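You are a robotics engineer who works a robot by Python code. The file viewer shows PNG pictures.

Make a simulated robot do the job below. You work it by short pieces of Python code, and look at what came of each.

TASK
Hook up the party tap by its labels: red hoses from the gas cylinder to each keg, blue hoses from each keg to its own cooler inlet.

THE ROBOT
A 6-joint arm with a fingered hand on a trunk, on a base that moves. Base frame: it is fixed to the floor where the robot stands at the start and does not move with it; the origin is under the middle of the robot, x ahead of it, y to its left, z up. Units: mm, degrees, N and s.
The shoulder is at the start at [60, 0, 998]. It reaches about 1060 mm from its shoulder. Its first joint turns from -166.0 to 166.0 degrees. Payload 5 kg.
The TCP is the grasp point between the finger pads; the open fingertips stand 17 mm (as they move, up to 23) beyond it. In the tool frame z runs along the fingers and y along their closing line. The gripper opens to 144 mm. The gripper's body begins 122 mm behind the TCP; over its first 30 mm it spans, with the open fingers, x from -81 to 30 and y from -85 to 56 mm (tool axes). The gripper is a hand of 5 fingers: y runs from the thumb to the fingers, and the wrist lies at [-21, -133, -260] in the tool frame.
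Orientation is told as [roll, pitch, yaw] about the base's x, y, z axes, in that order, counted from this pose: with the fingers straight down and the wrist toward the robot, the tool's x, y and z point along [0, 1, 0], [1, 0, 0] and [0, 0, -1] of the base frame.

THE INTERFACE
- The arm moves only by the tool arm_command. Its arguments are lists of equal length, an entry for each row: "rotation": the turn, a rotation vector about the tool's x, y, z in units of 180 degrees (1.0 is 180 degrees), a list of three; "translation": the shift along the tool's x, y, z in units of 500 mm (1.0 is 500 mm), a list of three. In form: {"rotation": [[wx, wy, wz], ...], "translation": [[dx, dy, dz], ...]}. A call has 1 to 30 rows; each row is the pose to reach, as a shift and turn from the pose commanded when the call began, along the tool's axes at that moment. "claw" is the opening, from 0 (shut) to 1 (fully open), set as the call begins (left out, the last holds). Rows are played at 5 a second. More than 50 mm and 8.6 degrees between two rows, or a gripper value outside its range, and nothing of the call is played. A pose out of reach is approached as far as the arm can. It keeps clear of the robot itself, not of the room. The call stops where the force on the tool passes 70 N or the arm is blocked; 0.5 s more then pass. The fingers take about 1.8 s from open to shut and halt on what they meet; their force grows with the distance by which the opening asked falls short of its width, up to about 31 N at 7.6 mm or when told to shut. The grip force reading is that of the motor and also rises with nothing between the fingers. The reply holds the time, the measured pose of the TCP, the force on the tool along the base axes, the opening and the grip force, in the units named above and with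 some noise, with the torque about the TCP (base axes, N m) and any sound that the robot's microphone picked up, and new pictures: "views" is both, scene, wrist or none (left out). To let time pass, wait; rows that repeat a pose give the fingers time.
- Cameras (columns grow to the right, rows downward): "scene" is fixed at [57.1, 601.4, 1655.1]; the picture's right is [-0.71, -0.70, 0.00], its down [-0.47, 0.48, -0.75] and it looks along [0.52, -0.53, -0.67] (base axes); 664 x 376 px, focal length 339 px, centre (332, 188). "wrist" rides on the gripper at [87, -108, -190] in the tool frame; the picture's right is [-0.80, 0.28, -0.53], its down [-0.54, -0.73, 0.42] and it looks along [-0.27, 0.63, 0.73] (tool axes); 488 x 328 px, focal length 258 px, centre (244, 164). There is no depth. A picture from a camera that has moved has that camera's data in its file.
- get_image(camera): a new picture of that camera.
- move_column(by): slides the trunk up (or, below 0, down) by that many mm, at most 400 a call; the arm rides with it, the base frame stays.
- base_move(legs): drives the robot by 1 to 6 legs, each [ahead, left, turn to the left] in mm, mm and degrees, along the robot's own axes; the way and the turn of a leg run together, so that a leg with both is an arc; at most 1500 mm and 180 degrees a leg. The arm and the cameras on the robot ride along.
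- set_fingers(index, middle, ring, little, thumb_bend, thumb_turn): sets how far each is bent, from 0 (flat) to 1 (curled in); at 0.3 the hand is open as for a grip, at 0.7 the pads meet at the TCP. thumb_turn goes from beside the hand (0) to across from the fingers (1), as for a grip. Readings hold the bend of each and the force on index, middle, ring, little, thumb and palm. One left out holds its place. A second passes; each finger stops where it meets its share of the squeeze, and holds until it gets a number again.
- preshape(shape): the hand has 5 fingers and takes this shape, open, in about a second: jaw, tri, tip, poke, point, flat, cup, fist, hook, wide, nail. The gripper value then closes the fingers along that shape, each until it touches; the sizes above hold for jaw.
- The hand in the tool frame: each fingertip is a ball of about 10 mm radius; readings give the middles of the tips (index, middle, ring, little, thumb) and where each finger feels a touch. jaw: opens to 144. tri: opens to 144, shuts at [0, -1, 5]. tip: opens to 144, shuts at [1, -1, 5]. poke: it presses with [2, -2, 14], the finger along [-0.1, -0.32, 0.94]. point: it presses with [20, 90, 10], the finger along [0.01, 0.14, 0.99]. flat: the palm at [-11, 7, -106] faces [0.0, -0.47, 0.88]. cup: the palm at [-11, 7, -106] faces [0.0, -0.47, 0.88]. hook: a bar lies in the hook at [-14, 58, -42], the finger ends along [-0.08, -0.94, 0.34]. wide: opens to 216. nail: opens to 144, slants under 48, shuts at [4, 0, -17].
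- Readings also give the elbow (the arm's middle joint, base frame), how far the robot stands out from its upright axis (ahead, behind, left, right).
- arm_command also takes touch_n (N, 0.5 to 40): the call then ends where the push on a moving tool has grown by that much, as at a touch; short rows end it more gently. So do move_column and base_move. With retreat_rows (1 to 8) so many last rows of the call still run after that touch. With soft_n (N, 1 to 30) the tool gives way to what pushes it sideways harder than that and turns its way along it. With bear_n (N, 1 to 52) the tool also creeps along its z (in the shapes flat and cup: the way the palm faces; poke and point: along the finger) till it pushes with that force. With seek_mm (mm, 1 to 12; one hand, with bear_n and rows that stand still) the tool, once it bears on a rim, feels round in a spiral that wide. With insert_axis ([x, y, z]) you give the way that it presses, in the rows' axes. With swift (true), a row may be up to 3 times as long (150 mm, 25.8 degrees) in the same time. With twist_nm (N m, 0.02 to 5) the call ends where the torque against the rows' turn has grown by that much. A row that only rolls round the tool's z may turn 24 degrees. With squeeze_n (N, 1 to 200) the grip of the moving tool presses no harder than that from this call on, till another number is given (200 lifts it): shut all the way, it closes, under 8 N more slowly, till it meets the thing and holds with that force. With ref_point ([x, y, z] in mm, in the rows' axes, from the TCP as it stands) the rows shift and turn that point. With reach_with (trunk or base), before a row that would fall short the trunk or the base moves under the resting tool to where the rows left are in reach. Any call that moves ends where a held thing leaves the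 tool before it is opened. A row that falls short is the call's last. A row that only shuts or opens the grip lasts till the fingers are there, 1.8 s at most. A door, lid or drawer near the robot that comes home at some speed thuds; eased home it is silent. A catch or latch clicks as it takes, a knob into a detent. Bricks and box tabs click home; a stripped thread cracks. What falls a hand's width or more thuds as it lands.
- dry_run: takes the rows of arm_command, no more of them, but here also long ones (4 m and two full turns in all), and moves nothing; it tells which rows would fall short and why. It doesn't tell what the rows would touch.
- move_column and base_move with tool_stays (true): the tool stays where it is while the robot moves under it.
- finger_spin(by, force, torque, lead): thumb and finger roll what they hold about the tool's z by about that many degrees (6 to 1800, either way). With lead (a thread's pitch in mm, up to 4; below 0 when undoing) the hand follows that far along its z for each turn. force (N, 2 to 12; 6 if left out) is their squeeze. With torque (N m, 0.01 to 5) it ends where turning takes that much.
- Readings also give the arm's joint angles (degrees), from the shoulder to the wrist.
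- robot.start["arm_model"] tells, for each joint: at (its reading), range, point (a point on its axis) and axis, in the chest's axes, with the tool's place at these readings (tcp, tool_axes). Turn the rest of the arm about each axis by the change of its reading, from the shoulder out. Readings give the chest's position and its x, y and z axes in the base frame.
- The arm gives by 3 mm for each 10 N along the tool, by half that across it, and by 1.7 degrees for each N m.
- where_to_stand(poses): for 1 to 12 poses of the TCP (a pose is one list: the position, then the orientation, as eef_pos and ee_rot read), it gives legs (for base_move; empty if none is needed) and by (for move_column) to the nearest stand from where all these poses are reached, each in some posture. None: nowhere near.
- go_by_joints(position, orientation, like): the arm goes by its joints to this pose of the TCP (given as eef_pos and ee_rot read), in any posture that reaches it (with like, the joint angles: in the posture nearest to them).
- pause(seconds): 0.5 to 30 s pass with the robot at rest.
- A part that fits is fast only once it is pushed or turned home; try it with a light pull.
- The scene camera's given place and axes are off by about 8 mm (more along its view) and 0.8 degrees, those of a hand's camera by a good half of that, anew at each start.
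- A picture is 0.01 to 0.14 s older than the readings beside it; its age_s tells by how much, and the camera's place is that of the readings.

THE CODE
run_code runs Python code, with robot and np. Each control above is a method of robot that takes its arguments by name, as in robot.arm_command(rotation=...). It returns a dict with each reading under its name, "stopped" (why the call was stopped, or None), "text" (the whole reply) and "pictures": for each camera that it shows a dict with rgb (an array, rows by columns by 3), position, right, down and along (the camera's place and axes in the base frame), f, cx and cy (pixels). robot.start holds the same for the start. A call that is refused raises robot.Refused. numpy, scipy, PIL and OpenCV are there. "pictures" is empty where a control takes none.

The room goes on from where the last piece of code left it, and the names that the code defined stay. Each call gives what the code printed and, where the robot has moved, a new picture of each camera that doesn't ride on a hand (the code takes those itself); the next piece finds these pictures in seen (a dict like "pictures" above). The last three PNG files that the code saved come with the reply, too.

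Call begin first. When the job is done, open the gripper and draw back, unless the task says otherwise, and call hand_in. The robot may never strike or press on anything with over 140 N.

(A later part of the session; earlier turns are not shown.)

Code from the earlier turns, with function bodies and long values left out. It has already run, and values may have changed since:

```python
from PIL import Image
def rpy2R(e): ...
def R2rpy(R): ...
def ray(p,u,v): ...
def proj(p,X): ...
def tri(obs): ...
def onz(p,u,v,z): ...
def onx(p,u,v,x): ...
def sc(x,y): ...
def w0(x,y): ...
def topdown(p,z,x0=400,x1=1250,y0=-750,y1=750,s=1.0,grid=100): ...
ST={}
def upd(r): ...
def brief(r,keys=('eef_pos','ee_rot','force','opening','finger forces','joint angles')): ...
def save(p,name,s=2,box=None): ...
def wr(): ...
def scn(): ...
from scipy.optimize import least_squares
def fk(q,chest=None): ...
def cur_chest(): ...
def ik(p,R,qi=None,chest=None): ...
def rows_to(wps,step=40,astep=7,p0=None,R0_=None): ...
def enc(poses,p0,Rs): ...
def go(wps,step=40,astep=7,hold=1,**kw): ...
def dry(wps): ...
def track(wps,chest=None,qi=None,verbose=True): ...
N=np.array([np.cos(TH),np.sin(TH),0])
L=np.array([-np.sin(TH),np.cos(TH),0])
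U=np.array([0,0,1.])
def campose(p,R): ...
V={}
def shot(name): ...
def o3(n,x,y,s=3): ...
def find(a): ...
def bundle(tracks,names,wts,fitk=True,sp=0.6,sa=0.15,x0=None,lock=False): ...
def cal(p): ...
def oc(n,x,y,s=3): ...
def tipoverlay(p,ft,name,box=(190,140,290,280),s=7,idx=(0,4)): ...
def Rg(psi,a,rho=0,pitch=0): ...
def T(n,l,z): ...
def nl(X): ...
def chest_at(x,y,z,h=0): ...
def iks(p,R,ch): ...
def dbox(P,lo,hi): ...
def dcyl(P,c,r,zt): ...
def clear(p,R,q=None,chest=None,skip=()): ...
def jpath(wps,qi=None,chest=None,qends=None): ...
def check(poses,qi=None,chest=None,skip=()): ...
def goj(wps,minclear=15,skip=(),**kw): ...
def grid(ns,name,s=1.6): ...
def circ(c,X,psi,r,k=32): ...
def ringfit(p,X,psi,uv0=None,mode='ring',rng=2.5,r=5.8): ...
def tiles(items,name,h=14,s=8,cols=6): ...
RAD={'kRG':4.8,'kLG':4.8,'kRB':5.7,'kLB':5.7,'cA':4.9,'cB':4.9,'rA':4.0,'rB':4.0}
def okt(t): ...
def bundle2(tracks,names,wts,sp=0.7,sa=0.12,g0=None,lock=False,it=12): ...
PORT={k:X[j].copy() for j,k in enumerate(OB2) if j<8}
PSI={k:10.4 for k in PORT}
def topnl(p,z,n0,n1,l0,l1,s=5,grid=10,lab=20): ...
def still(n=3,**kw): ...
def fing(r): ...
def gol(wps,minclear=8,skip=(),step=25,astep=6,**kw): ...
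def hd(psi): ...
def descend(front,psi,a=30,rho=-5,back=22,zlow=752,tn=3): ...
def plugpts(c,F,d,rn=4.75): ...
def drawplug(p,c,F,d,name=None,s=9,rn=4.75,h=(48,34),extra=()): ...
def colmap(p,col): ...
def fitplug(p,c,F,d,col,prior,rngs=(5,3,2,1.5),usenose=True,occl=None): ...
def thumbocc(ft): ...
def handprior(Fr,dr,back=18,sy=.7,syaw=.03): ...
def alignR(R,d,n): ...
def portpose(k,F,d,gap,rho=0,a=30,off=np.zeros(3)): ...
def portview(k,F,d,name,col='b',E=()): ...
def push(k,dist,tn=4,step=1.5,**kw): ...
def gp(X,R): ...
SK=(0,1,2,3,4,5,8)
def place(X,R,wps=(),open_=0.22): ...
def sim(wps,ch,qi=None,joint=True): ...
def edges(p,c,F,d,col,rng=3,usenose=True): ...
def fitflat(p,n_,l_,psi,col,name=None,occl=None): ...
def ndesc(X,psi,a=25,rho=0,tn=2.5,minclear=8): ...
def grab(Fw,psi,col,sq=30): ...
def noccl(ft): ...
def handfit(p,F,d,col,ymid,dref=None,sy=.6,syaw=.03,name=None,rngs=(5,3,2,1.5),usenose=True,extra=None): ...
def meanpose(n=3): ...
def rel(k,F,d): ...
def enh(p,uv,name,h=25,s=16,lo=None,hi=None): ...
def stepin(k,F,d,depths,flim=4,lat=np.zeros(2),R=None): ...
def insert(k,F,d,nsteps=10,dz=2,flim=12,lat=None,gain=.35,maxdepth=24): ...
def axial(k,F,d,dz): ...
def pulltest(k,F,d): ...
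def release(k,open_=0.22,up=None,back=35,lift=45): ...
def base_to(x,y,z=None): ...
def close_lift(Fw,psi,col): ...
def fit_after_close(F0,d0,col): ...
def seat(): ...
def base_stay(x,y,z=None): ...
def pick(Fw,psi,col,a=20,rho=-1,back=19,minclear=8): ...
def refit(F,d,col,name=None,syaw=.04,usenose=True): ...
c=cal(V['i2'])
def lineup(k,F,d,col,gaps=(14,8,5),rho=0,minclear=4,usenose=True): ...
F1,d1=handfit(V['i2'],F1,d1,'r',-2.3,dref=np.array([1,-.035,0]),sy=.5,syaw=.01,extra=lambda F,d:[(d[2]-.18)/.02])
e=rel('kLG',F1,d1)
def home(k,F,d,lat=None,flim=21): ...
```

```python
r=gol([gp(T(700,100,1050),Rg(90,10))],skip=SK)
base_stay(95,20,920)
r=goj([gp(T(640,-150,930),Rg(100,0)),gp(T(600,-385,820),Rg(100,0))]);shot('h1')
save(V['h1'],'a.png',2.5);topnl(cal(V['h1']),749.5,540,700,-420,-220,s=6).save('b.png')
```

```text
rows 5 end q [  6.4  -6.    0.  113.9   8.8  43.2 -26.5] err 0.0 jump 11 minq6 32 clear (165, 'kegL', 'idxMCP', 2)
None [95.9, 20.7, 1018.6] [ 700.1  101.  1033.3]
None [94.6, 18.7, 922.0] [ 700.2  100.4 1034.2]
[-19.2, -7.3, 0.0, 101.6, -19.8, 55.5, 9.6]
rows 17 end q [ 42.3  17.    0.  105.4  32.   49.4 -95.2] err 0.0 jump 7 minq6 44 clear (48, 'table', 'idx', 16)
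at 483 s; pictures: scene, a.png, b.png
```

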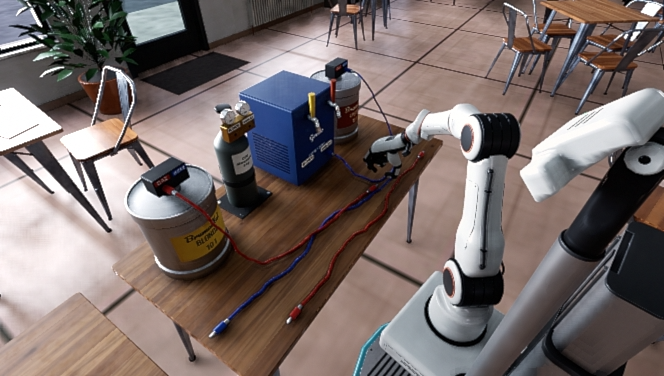

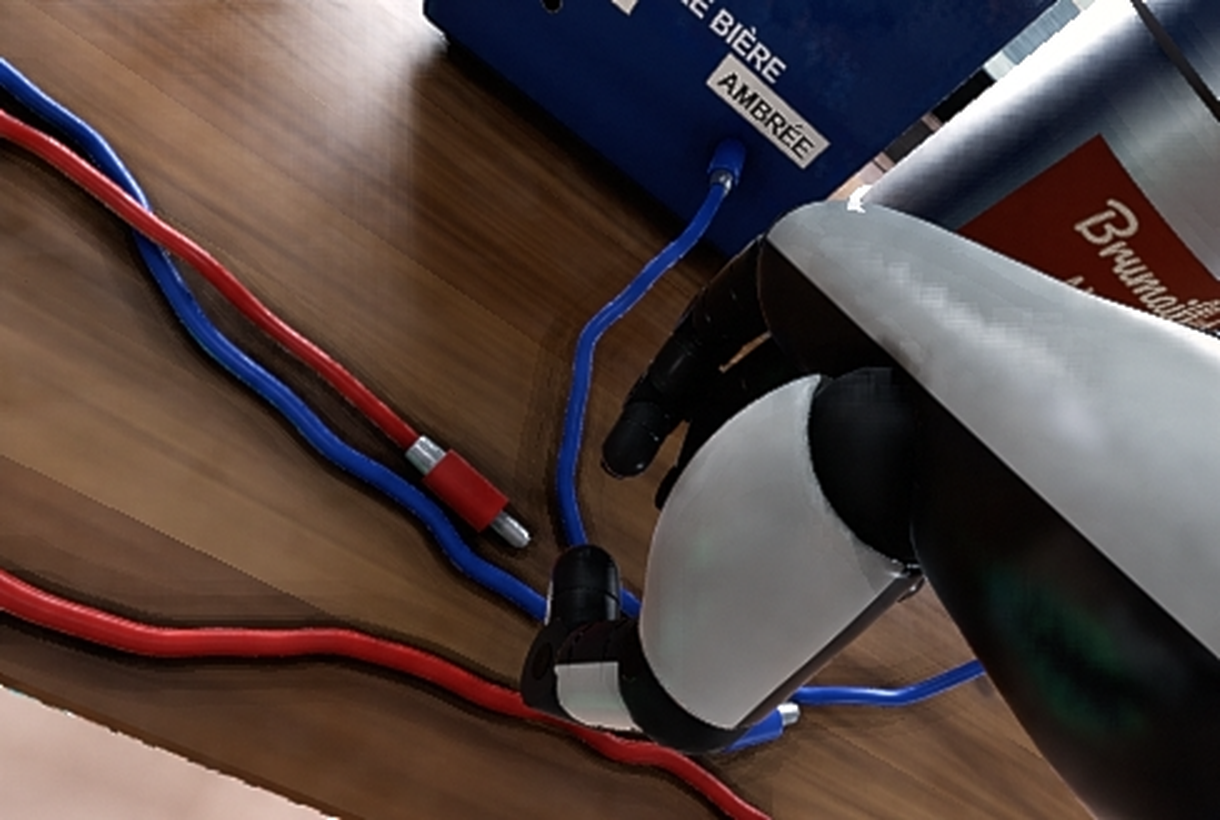

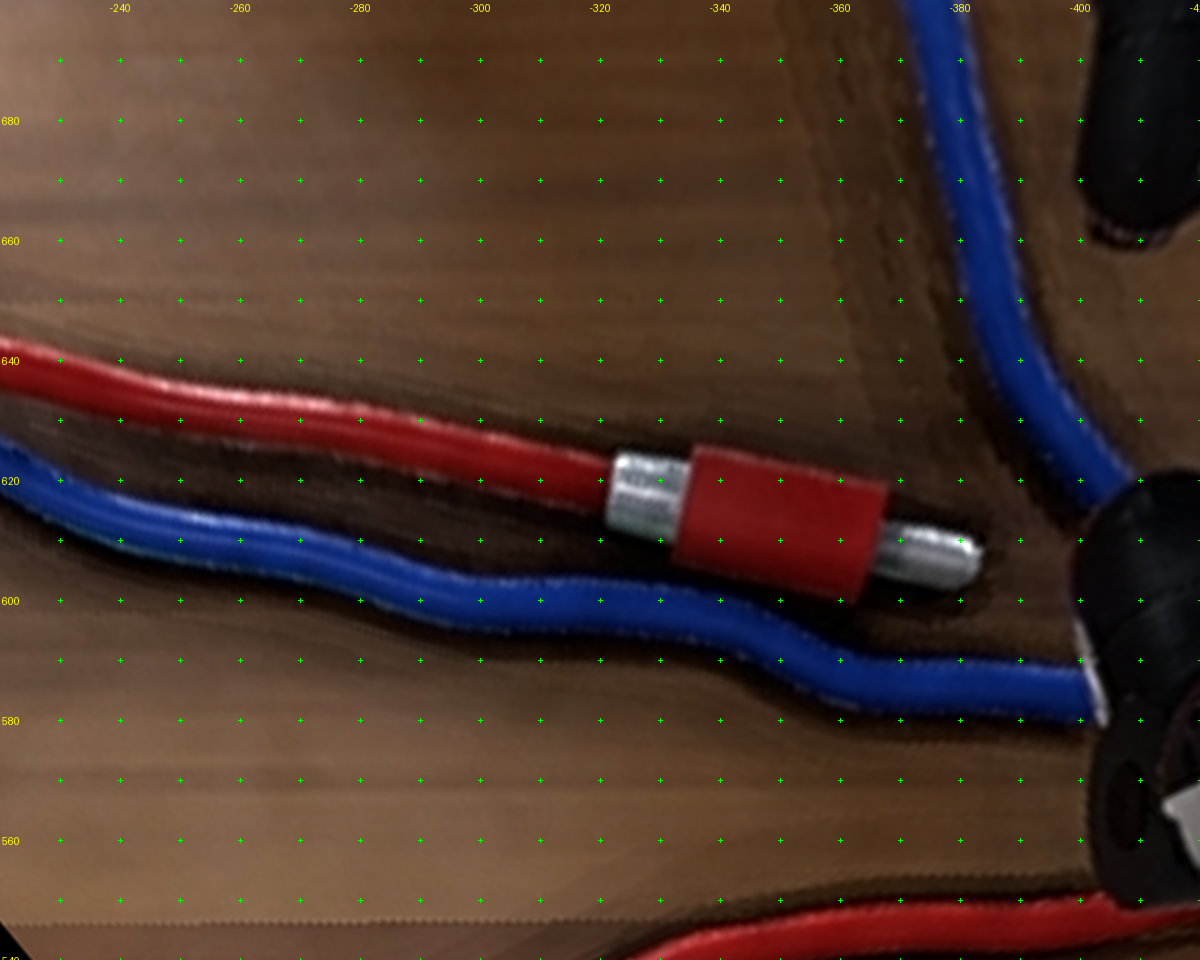

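```python
Fw,psw=fitflat(V['h1'],610,-365,-91,'r',None)
r=ndesc(Fw-18*hd(psw),psw+180,a=-12,rho=-7,tn=2)
r=still(8,claw=0,squeeze_n=14);fing(r)
r=gol([(ST['p']+U*18+N*8+L*10,ST['R'])],skip=SK,step=5,minclear=0);fing(r)
shot('t');save(V['t'],'a.png',3)
```

```text
front [ 609.2 -365.2  749.5] psi -92.4 91
rows 5 end q [ 29.   13.    0.  115.    6.5  24.  -47.9] err 0.0 jump 15 minq6 24 clear (91, 'table', 'idxMCP', 4)
rows 4 end q [ 29.1  16.1   0.  116.2  10.9  19.2 -50. ] err 0.0 jump 1 minq6 19 clear (59, 'table', 'idxMCP', 3)
tips [3.9, 25.6, -16.2] [3.1, -27.2, -18.3] touch [[7.8, 20.7, -5.3], None, None, None, None] F [0.8, 0.0, 0.0, 0.0, 0.1, 0.0] open 32.8 sound None
at [ 614.9 -348.2  755.4] want [ 613.  -347.6  746. ] stopped in row 11: the force on the tool changed by as much as was asked; the commanded pose now lies on the row's line, as far along as the tool got
tips [4.5, 12.8, -15.8] [2.9, -19.3, -18.1] touch [[3.4, 5.7, -12.9], None, None, None, [4.2, -10.9, -15.2]] F [14.1, 0.1, 0.0, 0.1, 8.9, 0.0] open 9.0 sound None
rows 3 end q [ 27.5  13.6   0.  115.1   5.   22.7 -44.3] err 0.0 jump 2 minq6 21 clear (74, 'table', 'idxMCP', 0)
tips [4.5, 12.8, -15.8] [2.9, -19.3, -18.1] touch [[2.6, 5.6, -13.5], None, None, None, [4.7, -11.2, -14.5]] F [13.6, 0.1, 0.0, 0.1, 11.8, 0.1] open 8.4 sound None
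at 493 s; pictures: scene, a.png
```

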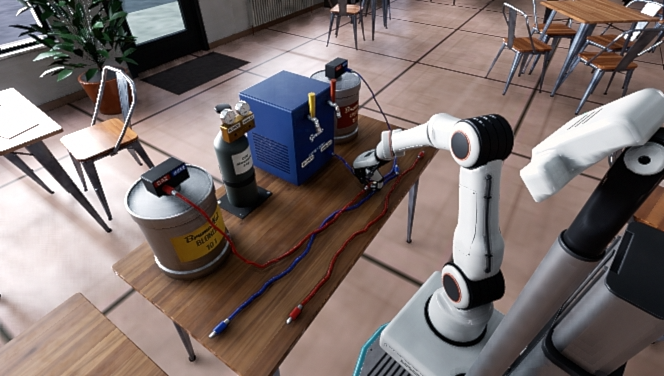

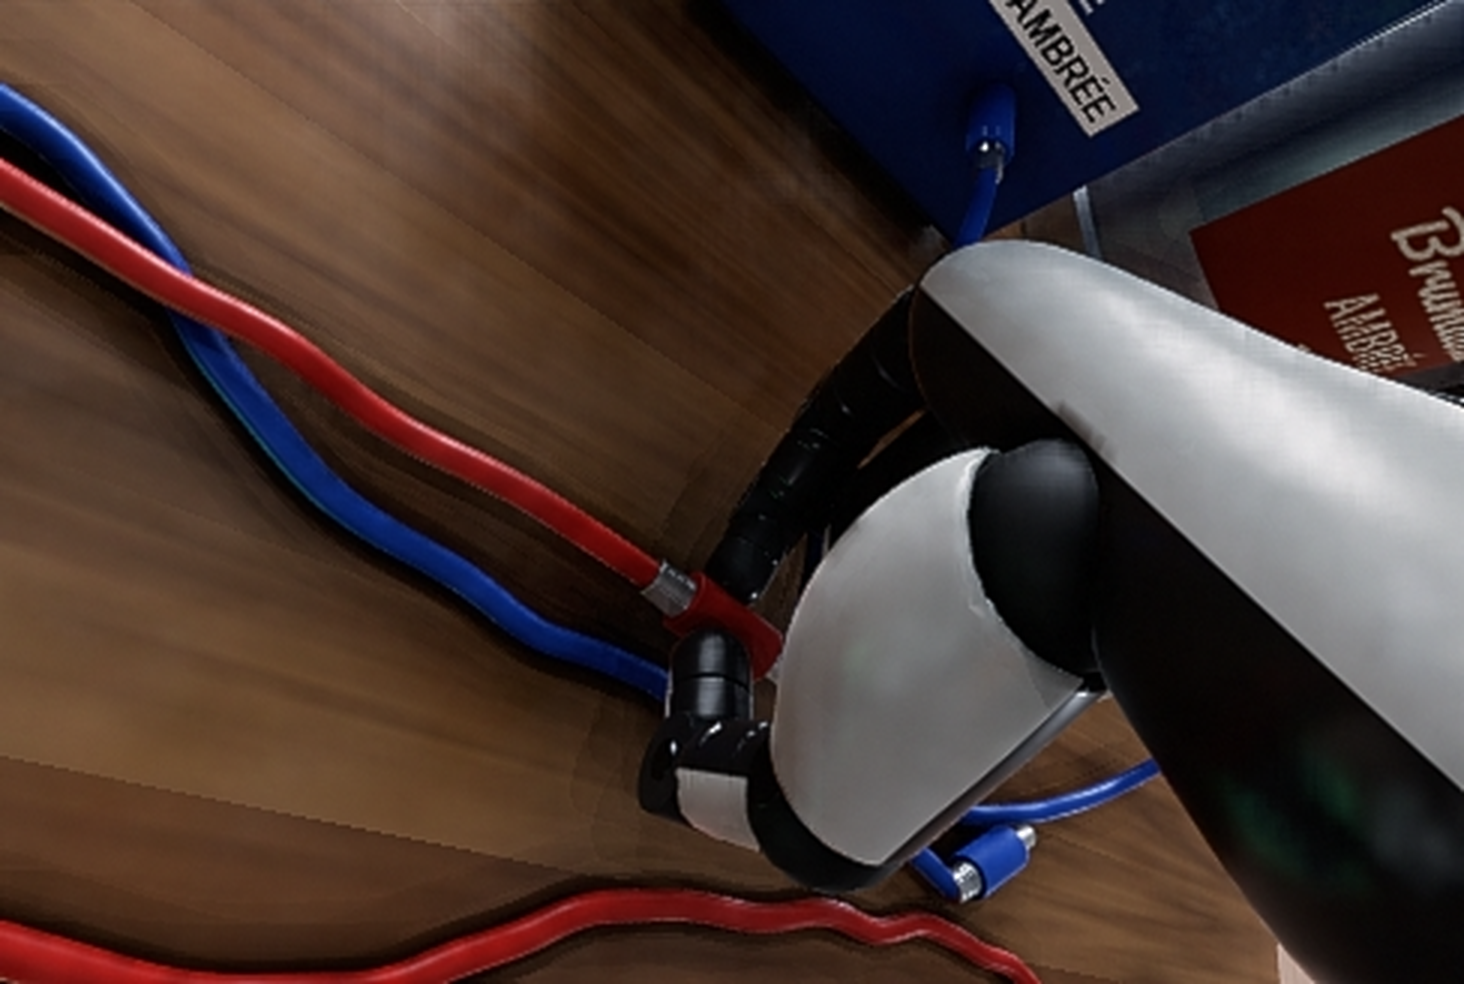

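```python
place(T(740,-110,0),Rg(150,-12,-3),[gp(T(660,-260,785),Rg(100,-12,-5)),gp(T(700,-130,778),Rg(130,-12,-3))])
r=goj([gp(T(680,-100,900),Rg(70,5))]);
topnl(scn(),749.5,450,950,-880,480,s=1.1,grid=100,lab=100).save('b.png');shot('h1');save(V['h1'],'a.png',2.5)
```

```text
rows 21 end q [  10.2   22.3    0.   105.8   36.    45.8 -121.2] err 0.0 jump 5 minq6 23 clear (78, 'table', 'idxMCP', 20)
rows 2 end q [  10.1   23.9    0.   106.2   38.4   44.2 -123. ] err 0.0 jump 1 minq6 44 clear (64, 'table', 'idxMCP', 1)
down at [ 738.4 -110.   754.3]
tips [2.7, 25.9, -15.6] [2.6, -26.9, -17.8] touch [[7.5, 20.0, -6.0], None, None, None, None] F [0.7, 0.1, 0.0, 0.0, 0.0, 0.0] open 31.5 sound None
rows 4 end q [  10.2   19.4    0.   104.3   31.3   49.5 -117.6] err 0.0 jump 2 minq6 46 clear (77, 'tapY', 'heel', 3)
rows 18 end q [ -0.3  -5.7   0.  121.  -25.8  33.9  25.7] err 0.0 jump 9 minq6 34 clear (33, 'table', 'idx', 0)
at 507 s; pictures: scene, b.png, a.png
```

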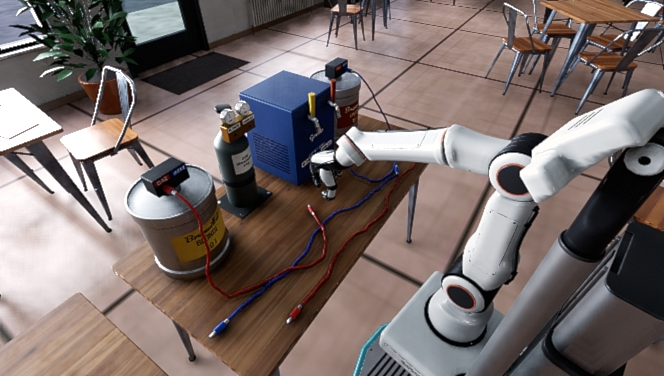

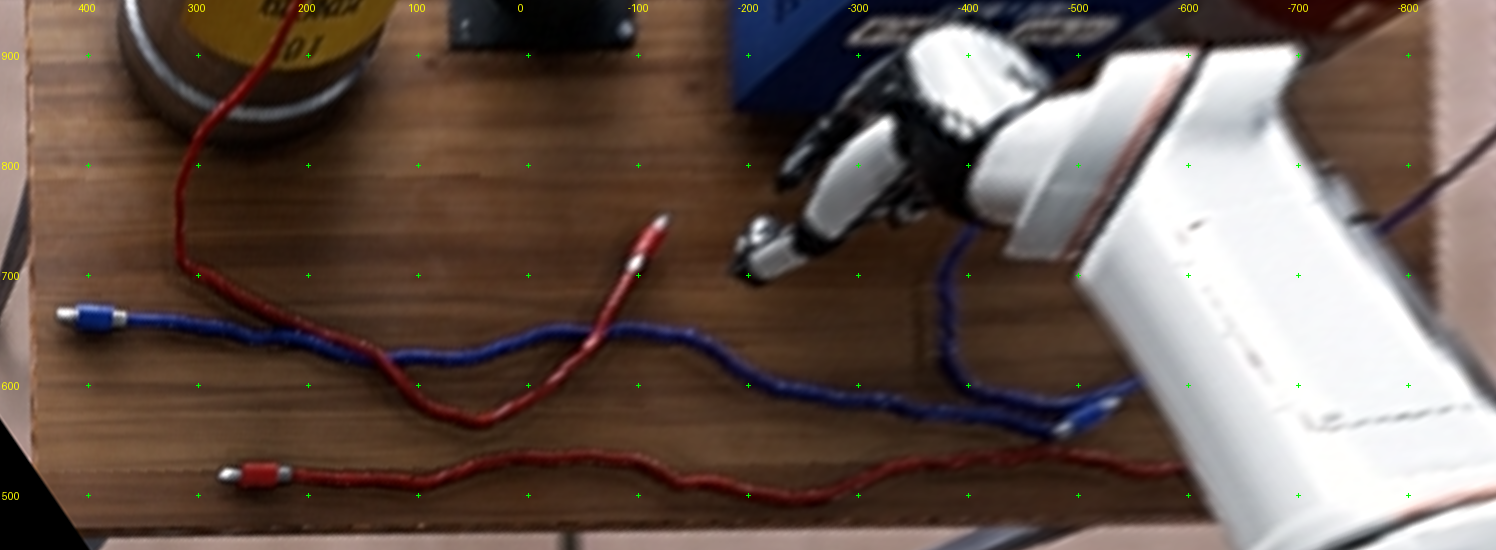

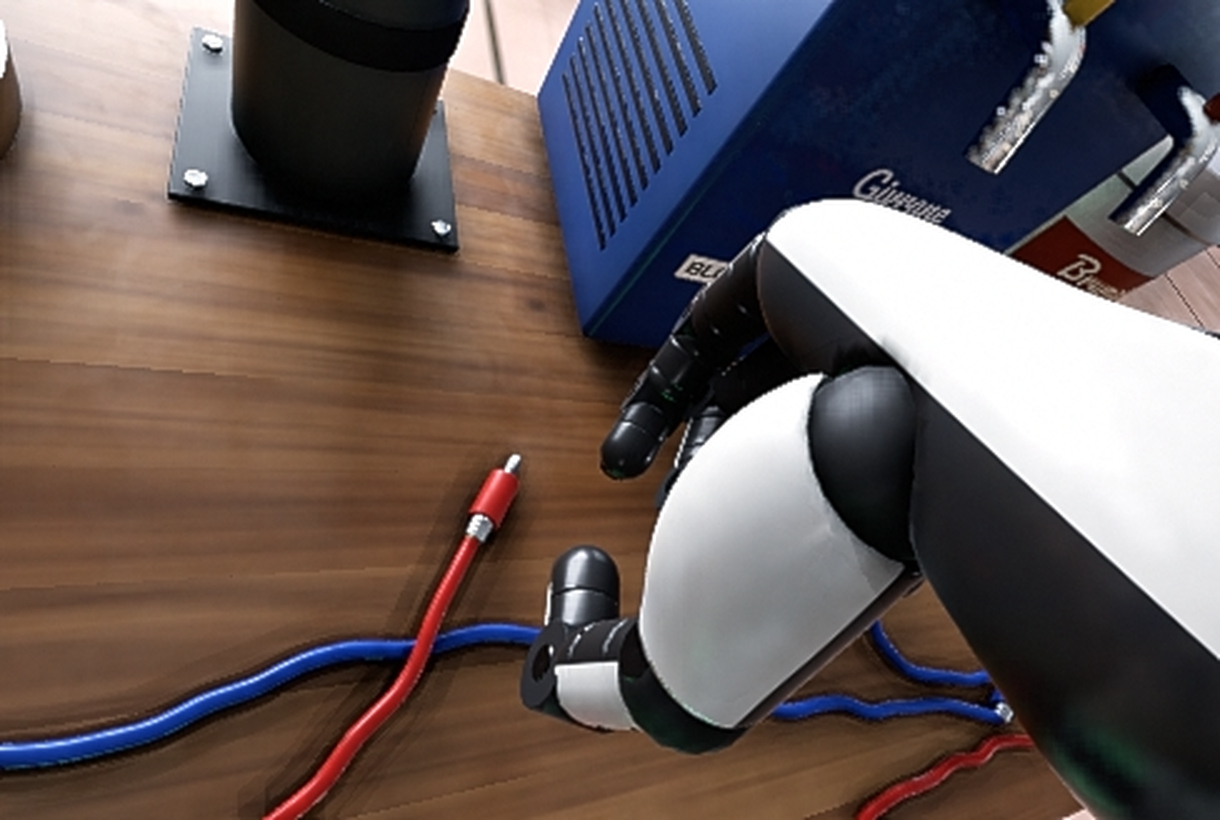

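```python
def fit2(ps,F,d,col,name=None):
    rn=4.75 if col=='b' else 4.
    e1=np.cross(d,U);e1/=np.linalg.norm(e1);e2=np.cross(e1,d);x=np.zeros(5);cs=[cal(p) for p in ps]
    def un(x):
        dd=d+x[3]*.02*e1+x[4]*.02*e2;return F+x[:3],dd/np.linalg.norm(dd)
    for rg in (4,2.5,1.5,1.5):
        Es=[edges(p,c,*un(x),col,rg) for p,c in zip(ps,cs)]
        def f(x):
            F_,d_=un(x);out=[]
            for c,E in zip(cs,Es):
                pp=plugpts(c,F_,d_,rn);out+=[(pp[i][0]-q)@nv*w/.4 for i,q,nv,w in E]
            low=min(F_[2],(F_-32*d_)[2])
            return np.r_[out,(low-749.5)/.15,d_[2]/.1]
        x=least_squares(f,x,loss='soft_l1').x
    F_,d_=un(x);psi=np.degrees(np.arctan2(d_[1],d_[0]));pit=np.degrees(np.arcsin(d_[2]))
    print('front',nl(F_),'psi %.1f pitch %.1f'%(psi,pit))
    if name: Image.fromarray(np.hstack([drawplug(p,c,F_,d_,rn=rn,s=7,extra=[e[1] for e in E]) for p,c,E in zip(ps,cs,Es)])).save(name)
    return F_,psi,pit
c=cal(V['h1']);A_=onz(c,506/2.5,475/2.5,749.5);B_=onz(c,484/2.5,512/2.5,749.5);print(nl(A_),nl(B_))
ps0=np.degrees(np.arctan2(*(A_-B_)[[1,0]]))
r=goj([gp(A_-60*hd(ps0)+U*55,Rg(ps0,16))]);shot('h2')
Fw,psw,pit=fit2([V['h1'],V['h2']],A_,hd(ps0),'r','a.png');save(V['h2'],'b.png',2.5)
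```

```text
[ 755.5 -123.5  749.5] [ 732.8 -108.   749.5]
rows 16 end q [-18.1  26.4   0.   96.9 -64.9  92.5 125.6] err 0.0 jump 7 minq6 38 clear (32, 'table', 'idx', 15)
front [ 752.9 -123.2  751.2] psi -24.3 pitch -5.7
at 511 s; pictures: scene, a.png, b.png
```

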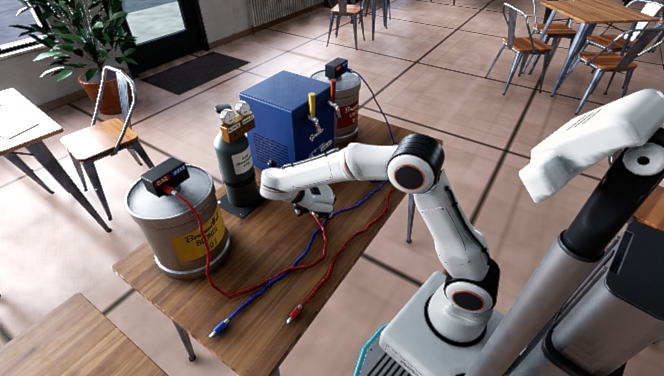

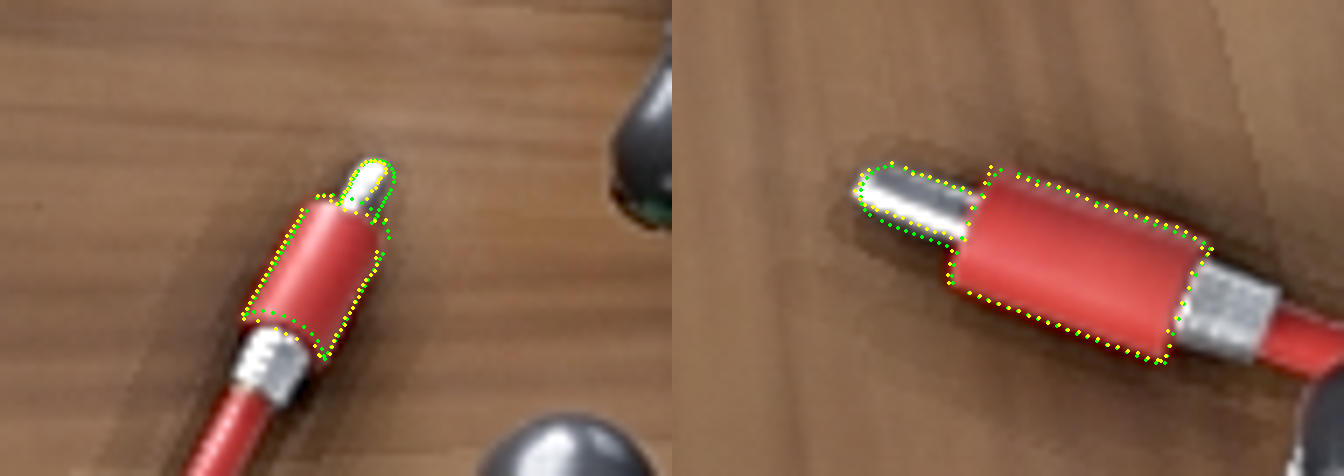

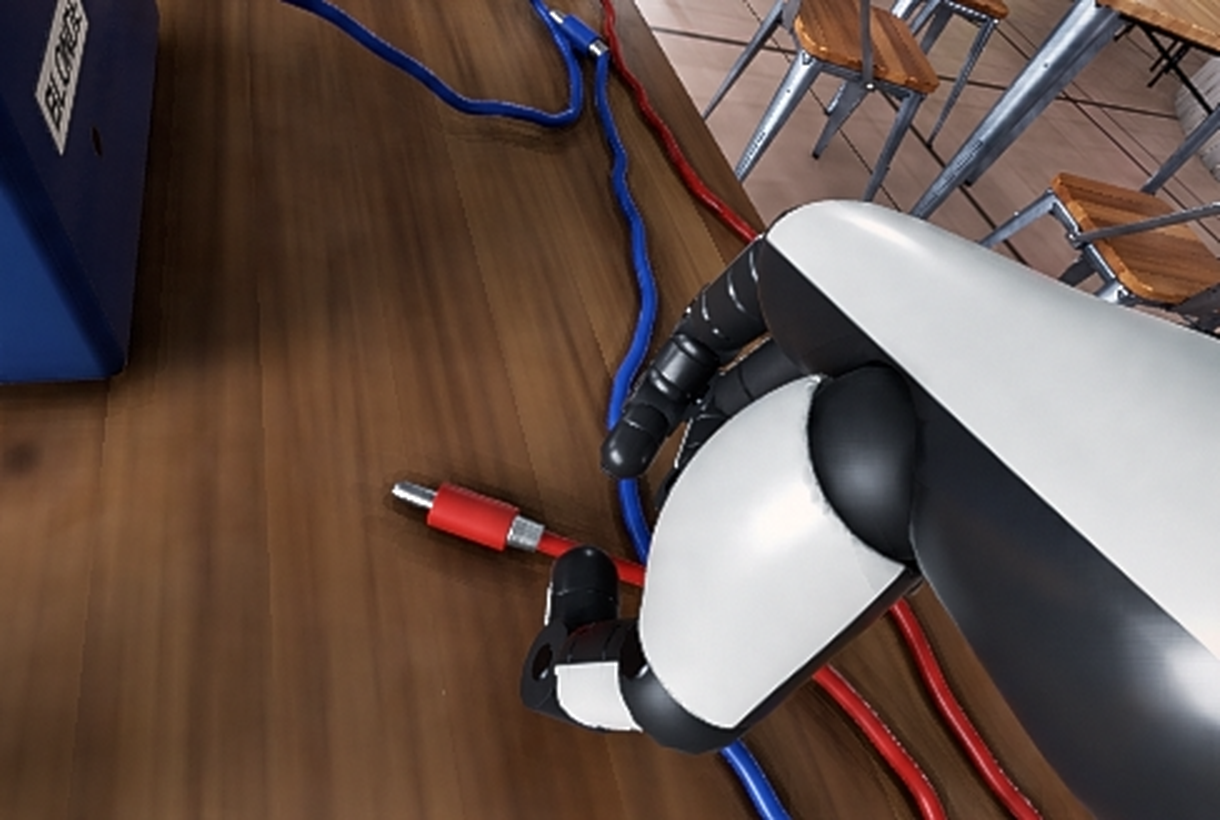

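```python
def pick(Fw,psi,col,a=20,rho=-1,back=19,minclear=8,pit=0):
    r=ndesc(Fw-back*hd(psi),psi-2,a=a,rho=rho,minclear=minclear)
    r=seat();ff=r['finger forces']
    assert max(ff[0],ff[4])>.6,'nails not on the table'
    return closeup(Fw,psi,col,pit)
def closeup(Fw,psi,col,pit=0):
    F0,d0=grab(Fw,psi,col);r=ST['r']
    assert min(r['finger forces'][0],r['finger forces'][4])>8
    if pit:
        d0=ST['R'].T@(hd(psi)*np.cos(np.radians(pit))+U*np.sin(np.radians(pit)));F0[1]=-1.5
        Fg,dg=refit(F0,d0,col,'a.png')
    else: Fg,dg=fit_after_close(F0,d0,col)
    r=gol([(ST['p']+U*25,ST['R'])],skip=SK,step=6,minclear=0);fing(r)
    return Fg,dg
Fg,dg=pick(Fw,psw,'r',a=18,pit=pit)
wps=[gp(T(740,-80,850),Rg(-15,18)),gp(T(770,-20,980),Rg(0,18)),gp(T(800,5,1080),Rg(10,18))]
r=gol(wps,skip=SK,step=15,astep=4,hold=3);brief(r);fing(r)
base_stay(95,20,1040)
r=gol([gp(T(850,5,1080),Rg(10,18))],skip=SK,step=12,hold=3)
F1,d1=refit(Fg,dg,'r','a.png');save(V['i2'],'b.png',2.5)
for k in ('rA','rB'):
    uv,A,s_=ringfit(V['i2'],PORT[k],PSI[k],None,'dark',rng=3,r=RAD[k]);print(k,uv,proj(cal(V['i2']),PORT[k]),s_)
```

```text
rows 4 end q [-15.6  32.    0.   92.4 -64.8  89.1 128.9] err 0.0 jump 2 minq6 89 clear (79, 'table', 'litMCP', 3)
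rows 4 end q [-15.6  34.6   0.   93.2 -64.1  85.6 132.6] err 0.0 jump 1 minq6 86 clear (47, 'table', 'litMCP', 3)
tips [2.7, 25.9, -15.6] [2.6, -26.9, -17.8] touch [[-2.9, 18.9, -7.0], None, None, None, None] F [0.4, 0.0, 0.0, 0.0, 0.0, 0.1] open 32.3 sound None
at [ 736.7 -111.3  752.9] want [ 737.2 -112.5  746. ] stopped in row 12: the force on the tool changed by as much as was asked; the commanded pose now lies on the row's line, as far along as the tool got
tips [2.7, 25.9, -15.6] [2.7, -26.9, -17.9] touch [[-3.2, 19.4, -7.1], None, None, None, [-2.4, -19.7, -5.6]] F [1.8, 0.1, 0.0, 0.0, 0.7, 0.0] open 32.3 sound None
[0.42, 0.11, 2.01] [ 736.7 -111.4  752.7]
tips [4.4, 14.2, -15.9] [3.3, -17.7, -18.0] touch [[4.0, 7.1, -15.4], None, None, None, [4.4, -10.4, -16.9]] F [12.4, 0.0, 0.0, 0.0, 12.6, 0.1] open 10.6 sound None
expected [ 20.3  -0.4 -11.3] [95.  -3.8 30.9]
priors y -1.5 yaw -1.8
F [21.6 -2.5 -7. ] d [91.7 -5.7 39.4] tilt 23.3 yaw -3.3 at grip [  4.2  -1.5 -14.5] tip [38.1 -3.6  0.1] 58
rows 3 end q [-15.6  32.3   0.   92.  -64.9  89.3 129. ] err 0.0 jump 1 minq6 87 clear (61, 'table', 'litMCP', 0)
tips [4.4, 14.1, -16.5] [3.3, -17.7, -18.0] touch [[3.3, 7.1, -16.2], None, None, None, [3.9, -10.1, -18.8]] F [12.1, 0.1, 0.0, 0.0, 12.1, 0.0] open 10.6 sound None
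rows 24 end q [-24.9  19.7   0.   67.3 -73.7 105.8  77.4] err 0.0 jump 3 minq6 89 clear (89, 'table', 'litMCP', 0)
stopped: None | eef_pos=[786.9, 144.5, 1063.3] ee_rot=[18.0, 0.3, -79.7] force=[-0.2, -1.3, -0.2] opening=10.6 finger forces=[11.8, 0.1, 0.0, 0.0, 11.6, 0.1] joint angles=[-24.8, 19.3, 0.0, 67.3, -73.4, 105.9, 76.9]
tips [4.4, 14.1, -16.5] [3.9, -18.6, -18.1] touch [[4.4, 6.7, -15.5], None, None, None, [5.3, -10.2, -18.4]] F [11.8, 0.1, 0.0, 0.0, 11.6, 0.1] open 10.6 sound None
None [95.3, 20.5, 1040.2] [ 801.1    5.6 1061.8]
[-24.7, 19.2, 0.0, 84.1, -67.7, 89.0, 95.2]
rows 5 end q [-23.6  28.    0.   71.6 -68.6  91.9  90.9] err 0.0 jump 3 minq6 89 clear (73, 'reg', 'idxMCP', 4)
priors y -2.1 yaw -5.0
F [23.1 -3.5 -9.3] d [93.4 -7.8 34.7] tilt 20.4 yaw -4.5 at grip [  5.3  -2.  -15.9] tip [39.9 -4.9 -3. ] 57
rA [183.3 121.4] [186.2 124. ] 0.25395576422395366
rB [156.6 170.2] [156.1 169.6] 0.4725259382603064
at 531 s; pictures: scene, a.png, b.png
```

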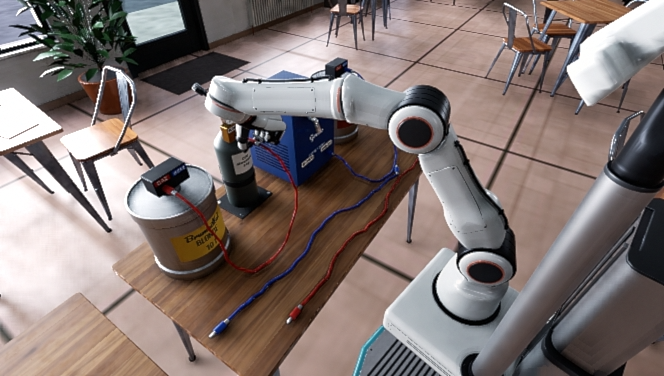

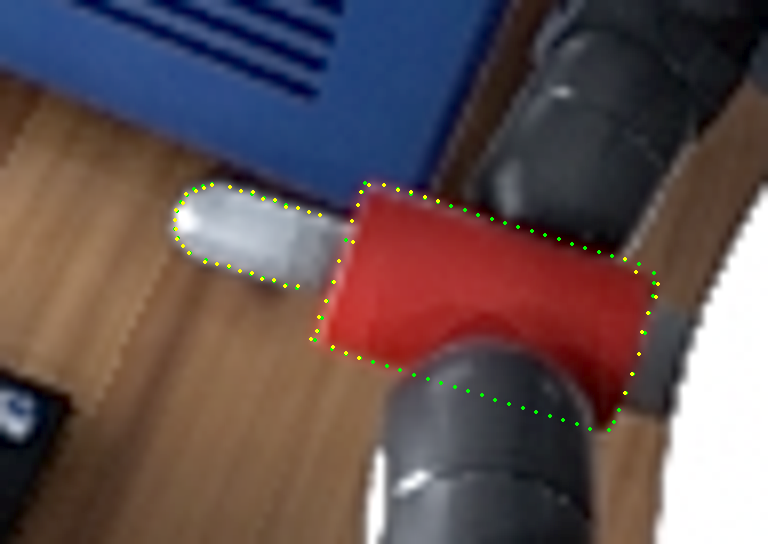

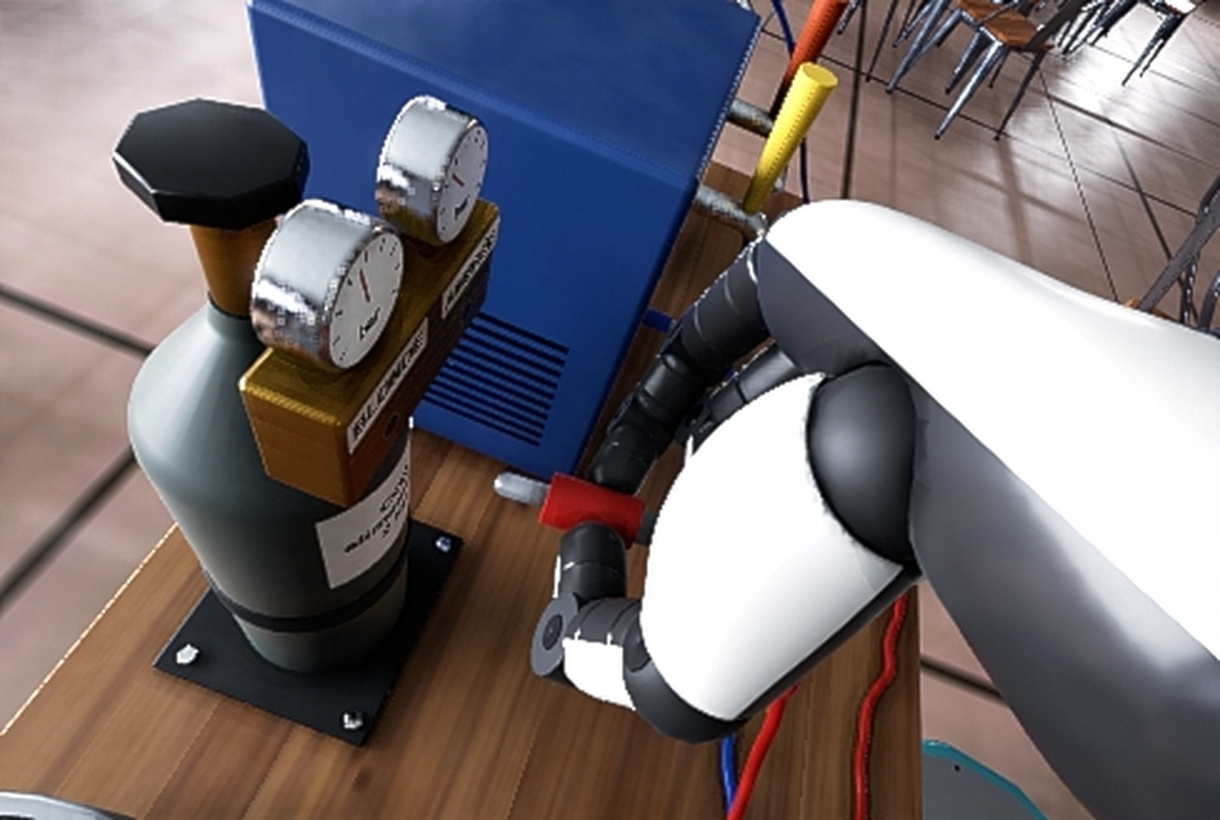

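```python
F1,d1=lineup('rB',F1,d1,'r',gaps=(12,5))
def enter(k,F,d,col):
    e=rel(k,F,d)
    r=insert(k,F,d,1,dz=max(1,-e[0]-2),flim=2,lat=-.6*e[1:])
    r=insert(k,F,d,7,dz=1.6,flim=5,gain=.5)
    portview(k,F,d,'b.png',col);return r
r=enter('rB',F1,d1,'r')
```

```text
rows 3 end q [-23.4  33.5   0.   64.1 -70.3  94.9  92.9] err 0.0 jump 3 minq6 93 clear (51, 'reg', 'idxMCP', 2)
priors y -1.8 yaw -5.0
F [20.8 -1.6 -6.1] d [90.3 -1.2 42.9] tilt 25.4 yaw -0.7 at grip [  3.6  -1.4 -14.2] tip [37.1 -1.9  1.6] 47
   rel [-12.7  -2.8  -5. ]
rows 3 end q [-23.2  29.5   0.   71.3 -68.9  84.2 100.1] err 0.0 jump 4 minq6 84 clear (48, 'reg', 'idxMCP', 2)
priors y -1.8 yaw -0.5
F [ 23.9  -4.6 -10.3] d [ 97.  -13.6  20.2] tilt 11.8 yaw -7.8 at grip [  5.5  -2.  -14.2] tip [41.4 -7.1 -6.7] 47
   rel [-4.   4.7  9. ]
ring seen [194.2 190.6] pred [192.5 191.1] score 0.27
tip rel port (n,left,up) [-4.   4.7  9. ] axis err deg (left,up) [ 7.  13.2]
tip [-2.6  1.4  2.6] F [ 0.1 -0.1 -0.3] open 10.5 ff 12.3 12.2 [3.4, 13.7, -15.9] [3.1, -18.2, -18.1]  
tip [-0.9  1.   3.1] F [-0.1  0.  -0.4] open 10.5 ff 12.5 12.3 [3.4, 13.7, -15.9] [3.1, -18.2, -18.1]  
tip [-0.1  1.5  3.8] F [ 0.2 -0.  -0.4] open 10.5 ff 12.5 12.3 [3.4, 13.7, -15.9] [3.1, -18.2, -18.1]  
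tip [2.5 1.4 2.5] F [-0.2  0.2 -0.3] open 10.5 ff 12.3 12.3 [3.4, 13.7, -15.9] [3.1, -18.2, -18.1]  
tip [4.4 1.  3.3] F [-0.5  0.   0.1] open 10.6 ff 12.2 12.3 [3.4, 13.7, -15.9] [3.1, -18.2, -18.1]  
tip [5.4 2.5 2.9] F [-1.3  0.4  0.2] open 10.6 ff 12.3 12.4 [4.5, 13.1, -16.0] [3.1, -18.2, -18.1]  
tip [6.2 2.5 3. ] F [-4.  -0.1 -0. ] open 9.0 ff 24.7 24.3 [6.2, 12.1, -17.5] [3.3, -16.0, -19.8]  
tip [6.6 2.6 3. ] F [-3.5  1.7 -0.4] open 8.9 ff 24.5 26.7 [4.6, 12.0, -17.5] [3.3, -16.0, -19.8]  
ring seen [209.9 194.5] pred [207.2 192.3] score 0.57
tip rel port (n,left,up) [6.6 2.6 3. ] axis err deg (left,up) [ 6.9 13.4]
at 545 s; pictures: scene, a.png, b.png
```

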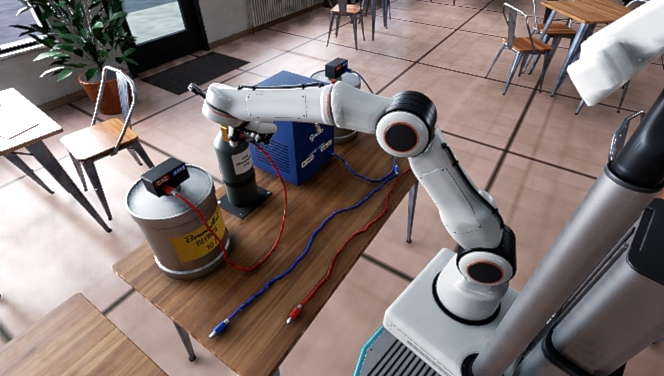

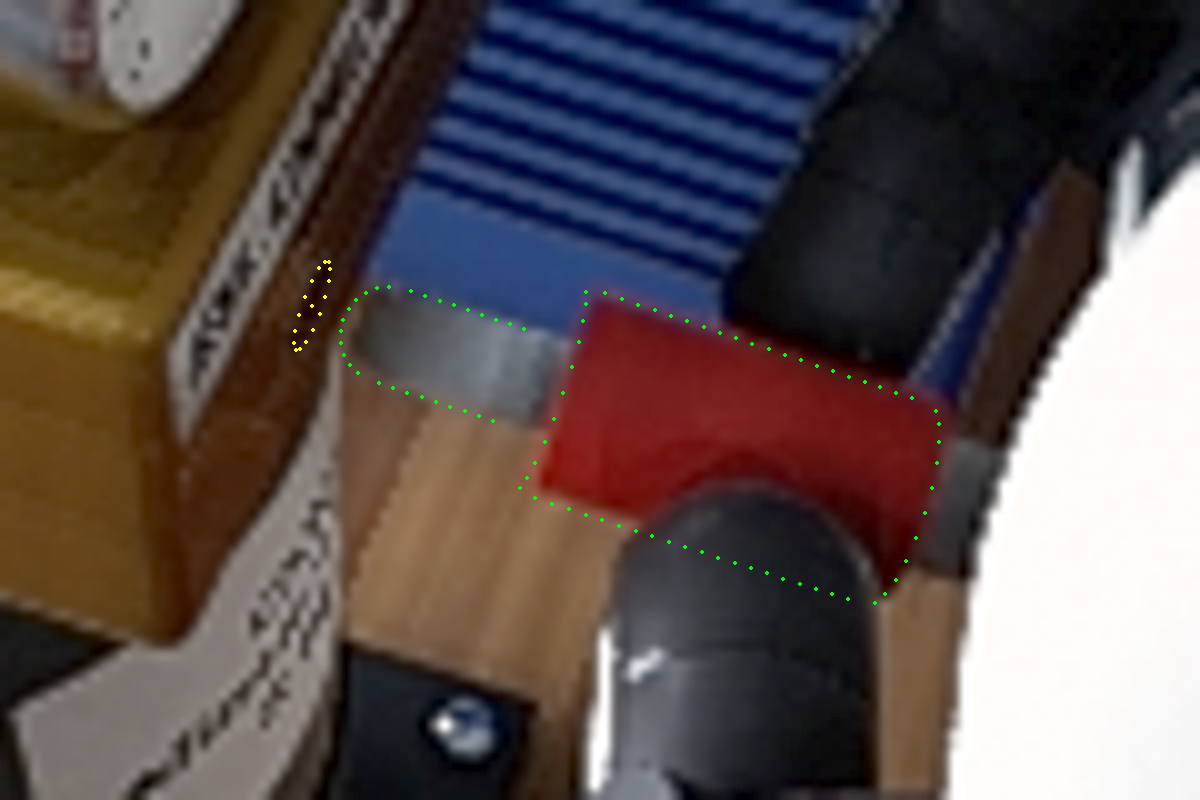

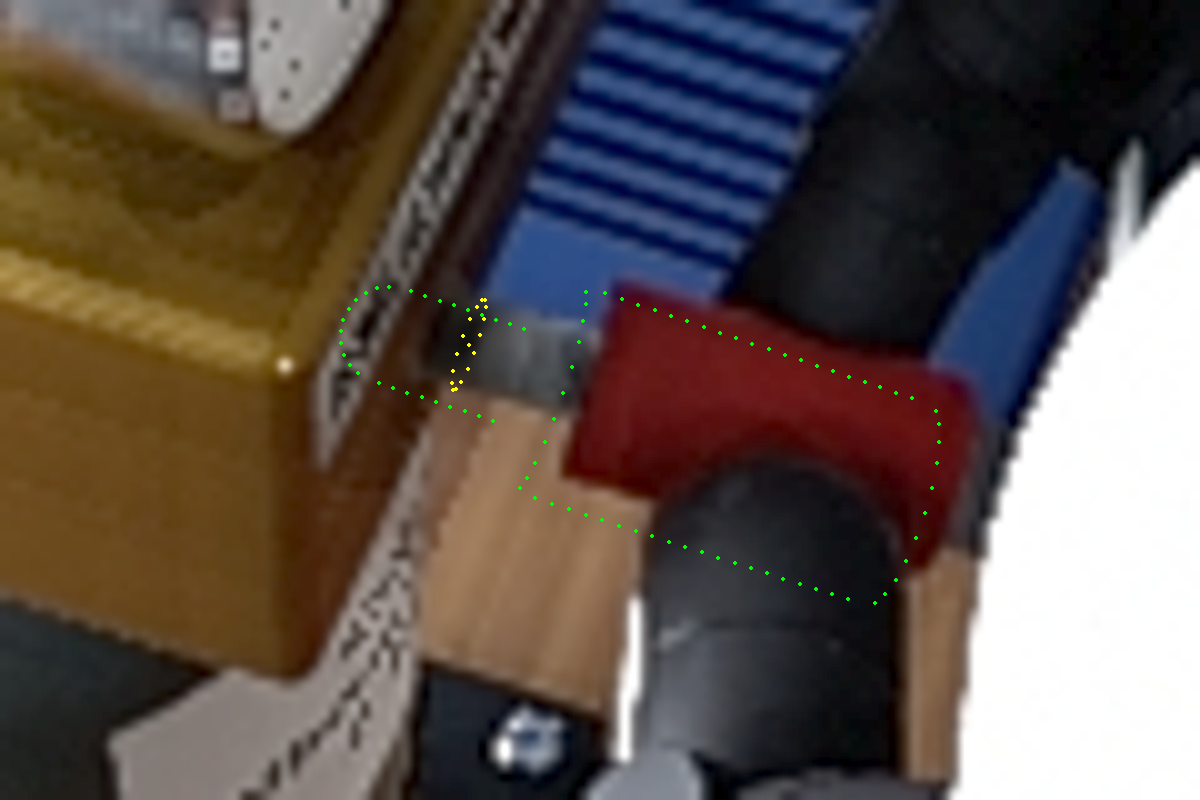

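```python
def fitplug(p,c,F,d,col,prior,rngs=(5,3,2,1.5),usenose=True,occl=None):
    rn=4.75 if col=='b' else 4.0
    e1=np.cross(d,[.1,.2,1]);e1/=np.linalg.norm(e1);e2=np.cross(d,e1);F0_,d0_=F.copy(),d.copy();x=np.zeros(5)
    def un(x):
        dd=d0_+x[3]*.02*e1+x[4]*.02*e2;return F0_+x[:3],dd/np.linalg.norm(dd)
    for rg in rngs:
        E=edges(p,c,*un(x),col,rg,usenose)
        if occl is not None: E=[e for e in E if not occl(e[1])]
        def f(x):
            F_,d_=un(x);pp=plugpts(c,F_,d_,rn)
            e=np.array([(pp[i][0]-q)@nv/.5*w*(.5 if pp[i][2] in('front','rear') else 1) for i,q,nv,w in E])
            return np.r_[np.sign(e)*np.sqrt(np.log1p(e**2))*.8,prior(F_,d_)]
        x=least_squares(f,x).x
    return (*un(x),[q for i,q,nv,w in E])
HIST=[]
def refit(F,d,col,name=None,syaw=.02,usenose=True,fresh=False):
    r=ST['r'];ft=np.array(r['fingertips']);p=shot('i2')
    ym=.5*(ft[0,1]+ft[4,1])+.5
    if r.get('touch') and r['touch'][0] and r['touch'][4]: ym=.5*ym+.25*(r['touch'][0][1]+r['touch'][4][1])
    yw=-(ft[0,0]-ft[4,0])/31*.9
    if fresh: HIST.clear()
    HIST.append((ym,yw));w=.6**np.arange(len(HIST))[::-1];ym,yw=(w@np.array(HIST))/w.sum()
    print('priors y %.1f yaw %.1f'%(ym,np.degrees(yw)),end=' ')
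    return handfit(p,F,d,col,ym,dref=np.array([1,yw,0]),sy=.4,syaw=syaw,name=name,usenose=usenose)
r=go([(ST['p']-hd(10.4)*13,ST['R'])],step=2,hold=3);fing(r)
F1,d1=refit(np.array([19.,-1.8,-8]),np.array([.92,-.05,.39]),'r','a.png',fresh=True)
print(rel('rB',F1,d1))
```

```text
tips [4.6, 12.0, -17.5] [5.2, -17.6, -19.4] touch [[4.9, 7.4, -17.6], None, None, None, [3.8, -7.7, -18.3]] F [10.2, 0.0, 0.0, 0.0, 10.2, 0.1] open 9.0 sound None
priors y -1.2 yaw 1.0 F [ 23.2  -0.7 -11.6] d [96.5  2.3 26.3] tilt 15.2 yaw 1.3 at grip [  4.9  -1.1 -16.5] tip [40.6 -0.3 -6.8] 46
[-5.6 -4.3  3.1]
at 547 s; pictures: scene, a.png
```

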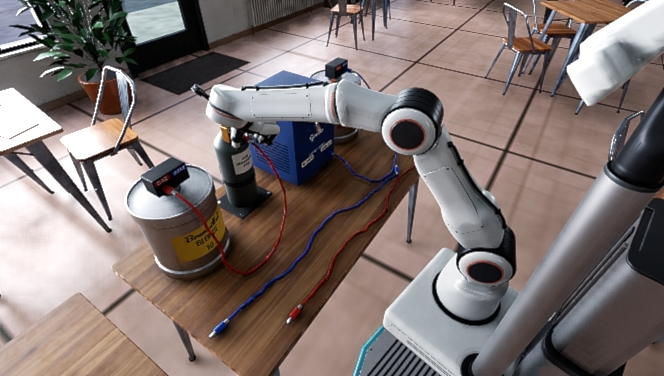

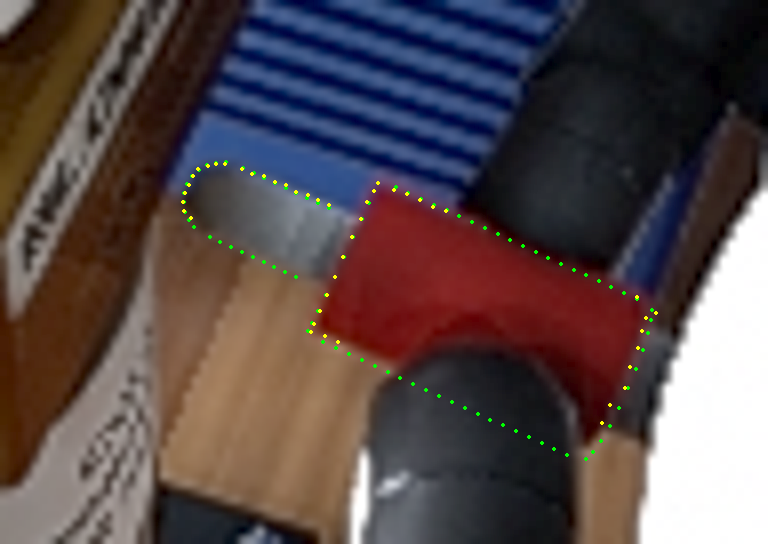

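```python
F1,d1=lineup('rB',F1,d1,'r',gaps=(8,6,5))
```

```text
rows 4 end q [-22.4  35.3   0.   60.1 -68.9  96.3  82.2] err 0.0 jump 5 minq6 86 clear (35, 'reg', 'idxMCP', 3)
priors y -1.1 yaw 1.0 F [ 23.4  -0.5 -11.5] d [97.   2.5 24.2] tilt 14.0 yaw 1.4 at grip [  5.   -1.  -16.1] tip [40.8 -0.1 -7.2] 51
   rel [-8.1  0.2 -0.3]
rows 1 end q [-22.2  36.7   0.   57.6 -69.3  98.4  79.5] err 0.0 jump 3 minq6 98 clear (31, 'reg', 'idxMCP', 0)
priors y -1.3 yaw -1.1 F [ 22.6  -1.6 -10. ] d [96.9 -1.6 24.6] tilt 14.2 yaw -0.9 at grip [  4.2  -1.3 -14.7] tip [40.1 -1.9 -5.6] 47
   rel [-6.2  0.4 -2.4]
rows 1 end q [-22.4  38.1   0.   55.2 -70.7 101.4  79.6] err 0.0 jump 2 minq6 101 clear (32, 'reg', 'idxMCP', 0)
priors y -1.5 yaw -2.1 F [ 22.9  -2.  -10.9] d [97.1 -3.  23.6] tilt 13.6 yaw -1.7 at grip [  4.5  -1.4 -15.4] tip [40.4 -2.5 -6.7] 48
   rel [-3.9  1.5  2.3]
ring seen [198.2 186.1] pred [196.4 186.4] score 0.18
tip rel port (n,left,up) [-3.9  1.5  2.3] axis err deg (left,up) [1.  0.7]
at 552 s; pictures: scene, a.png
```

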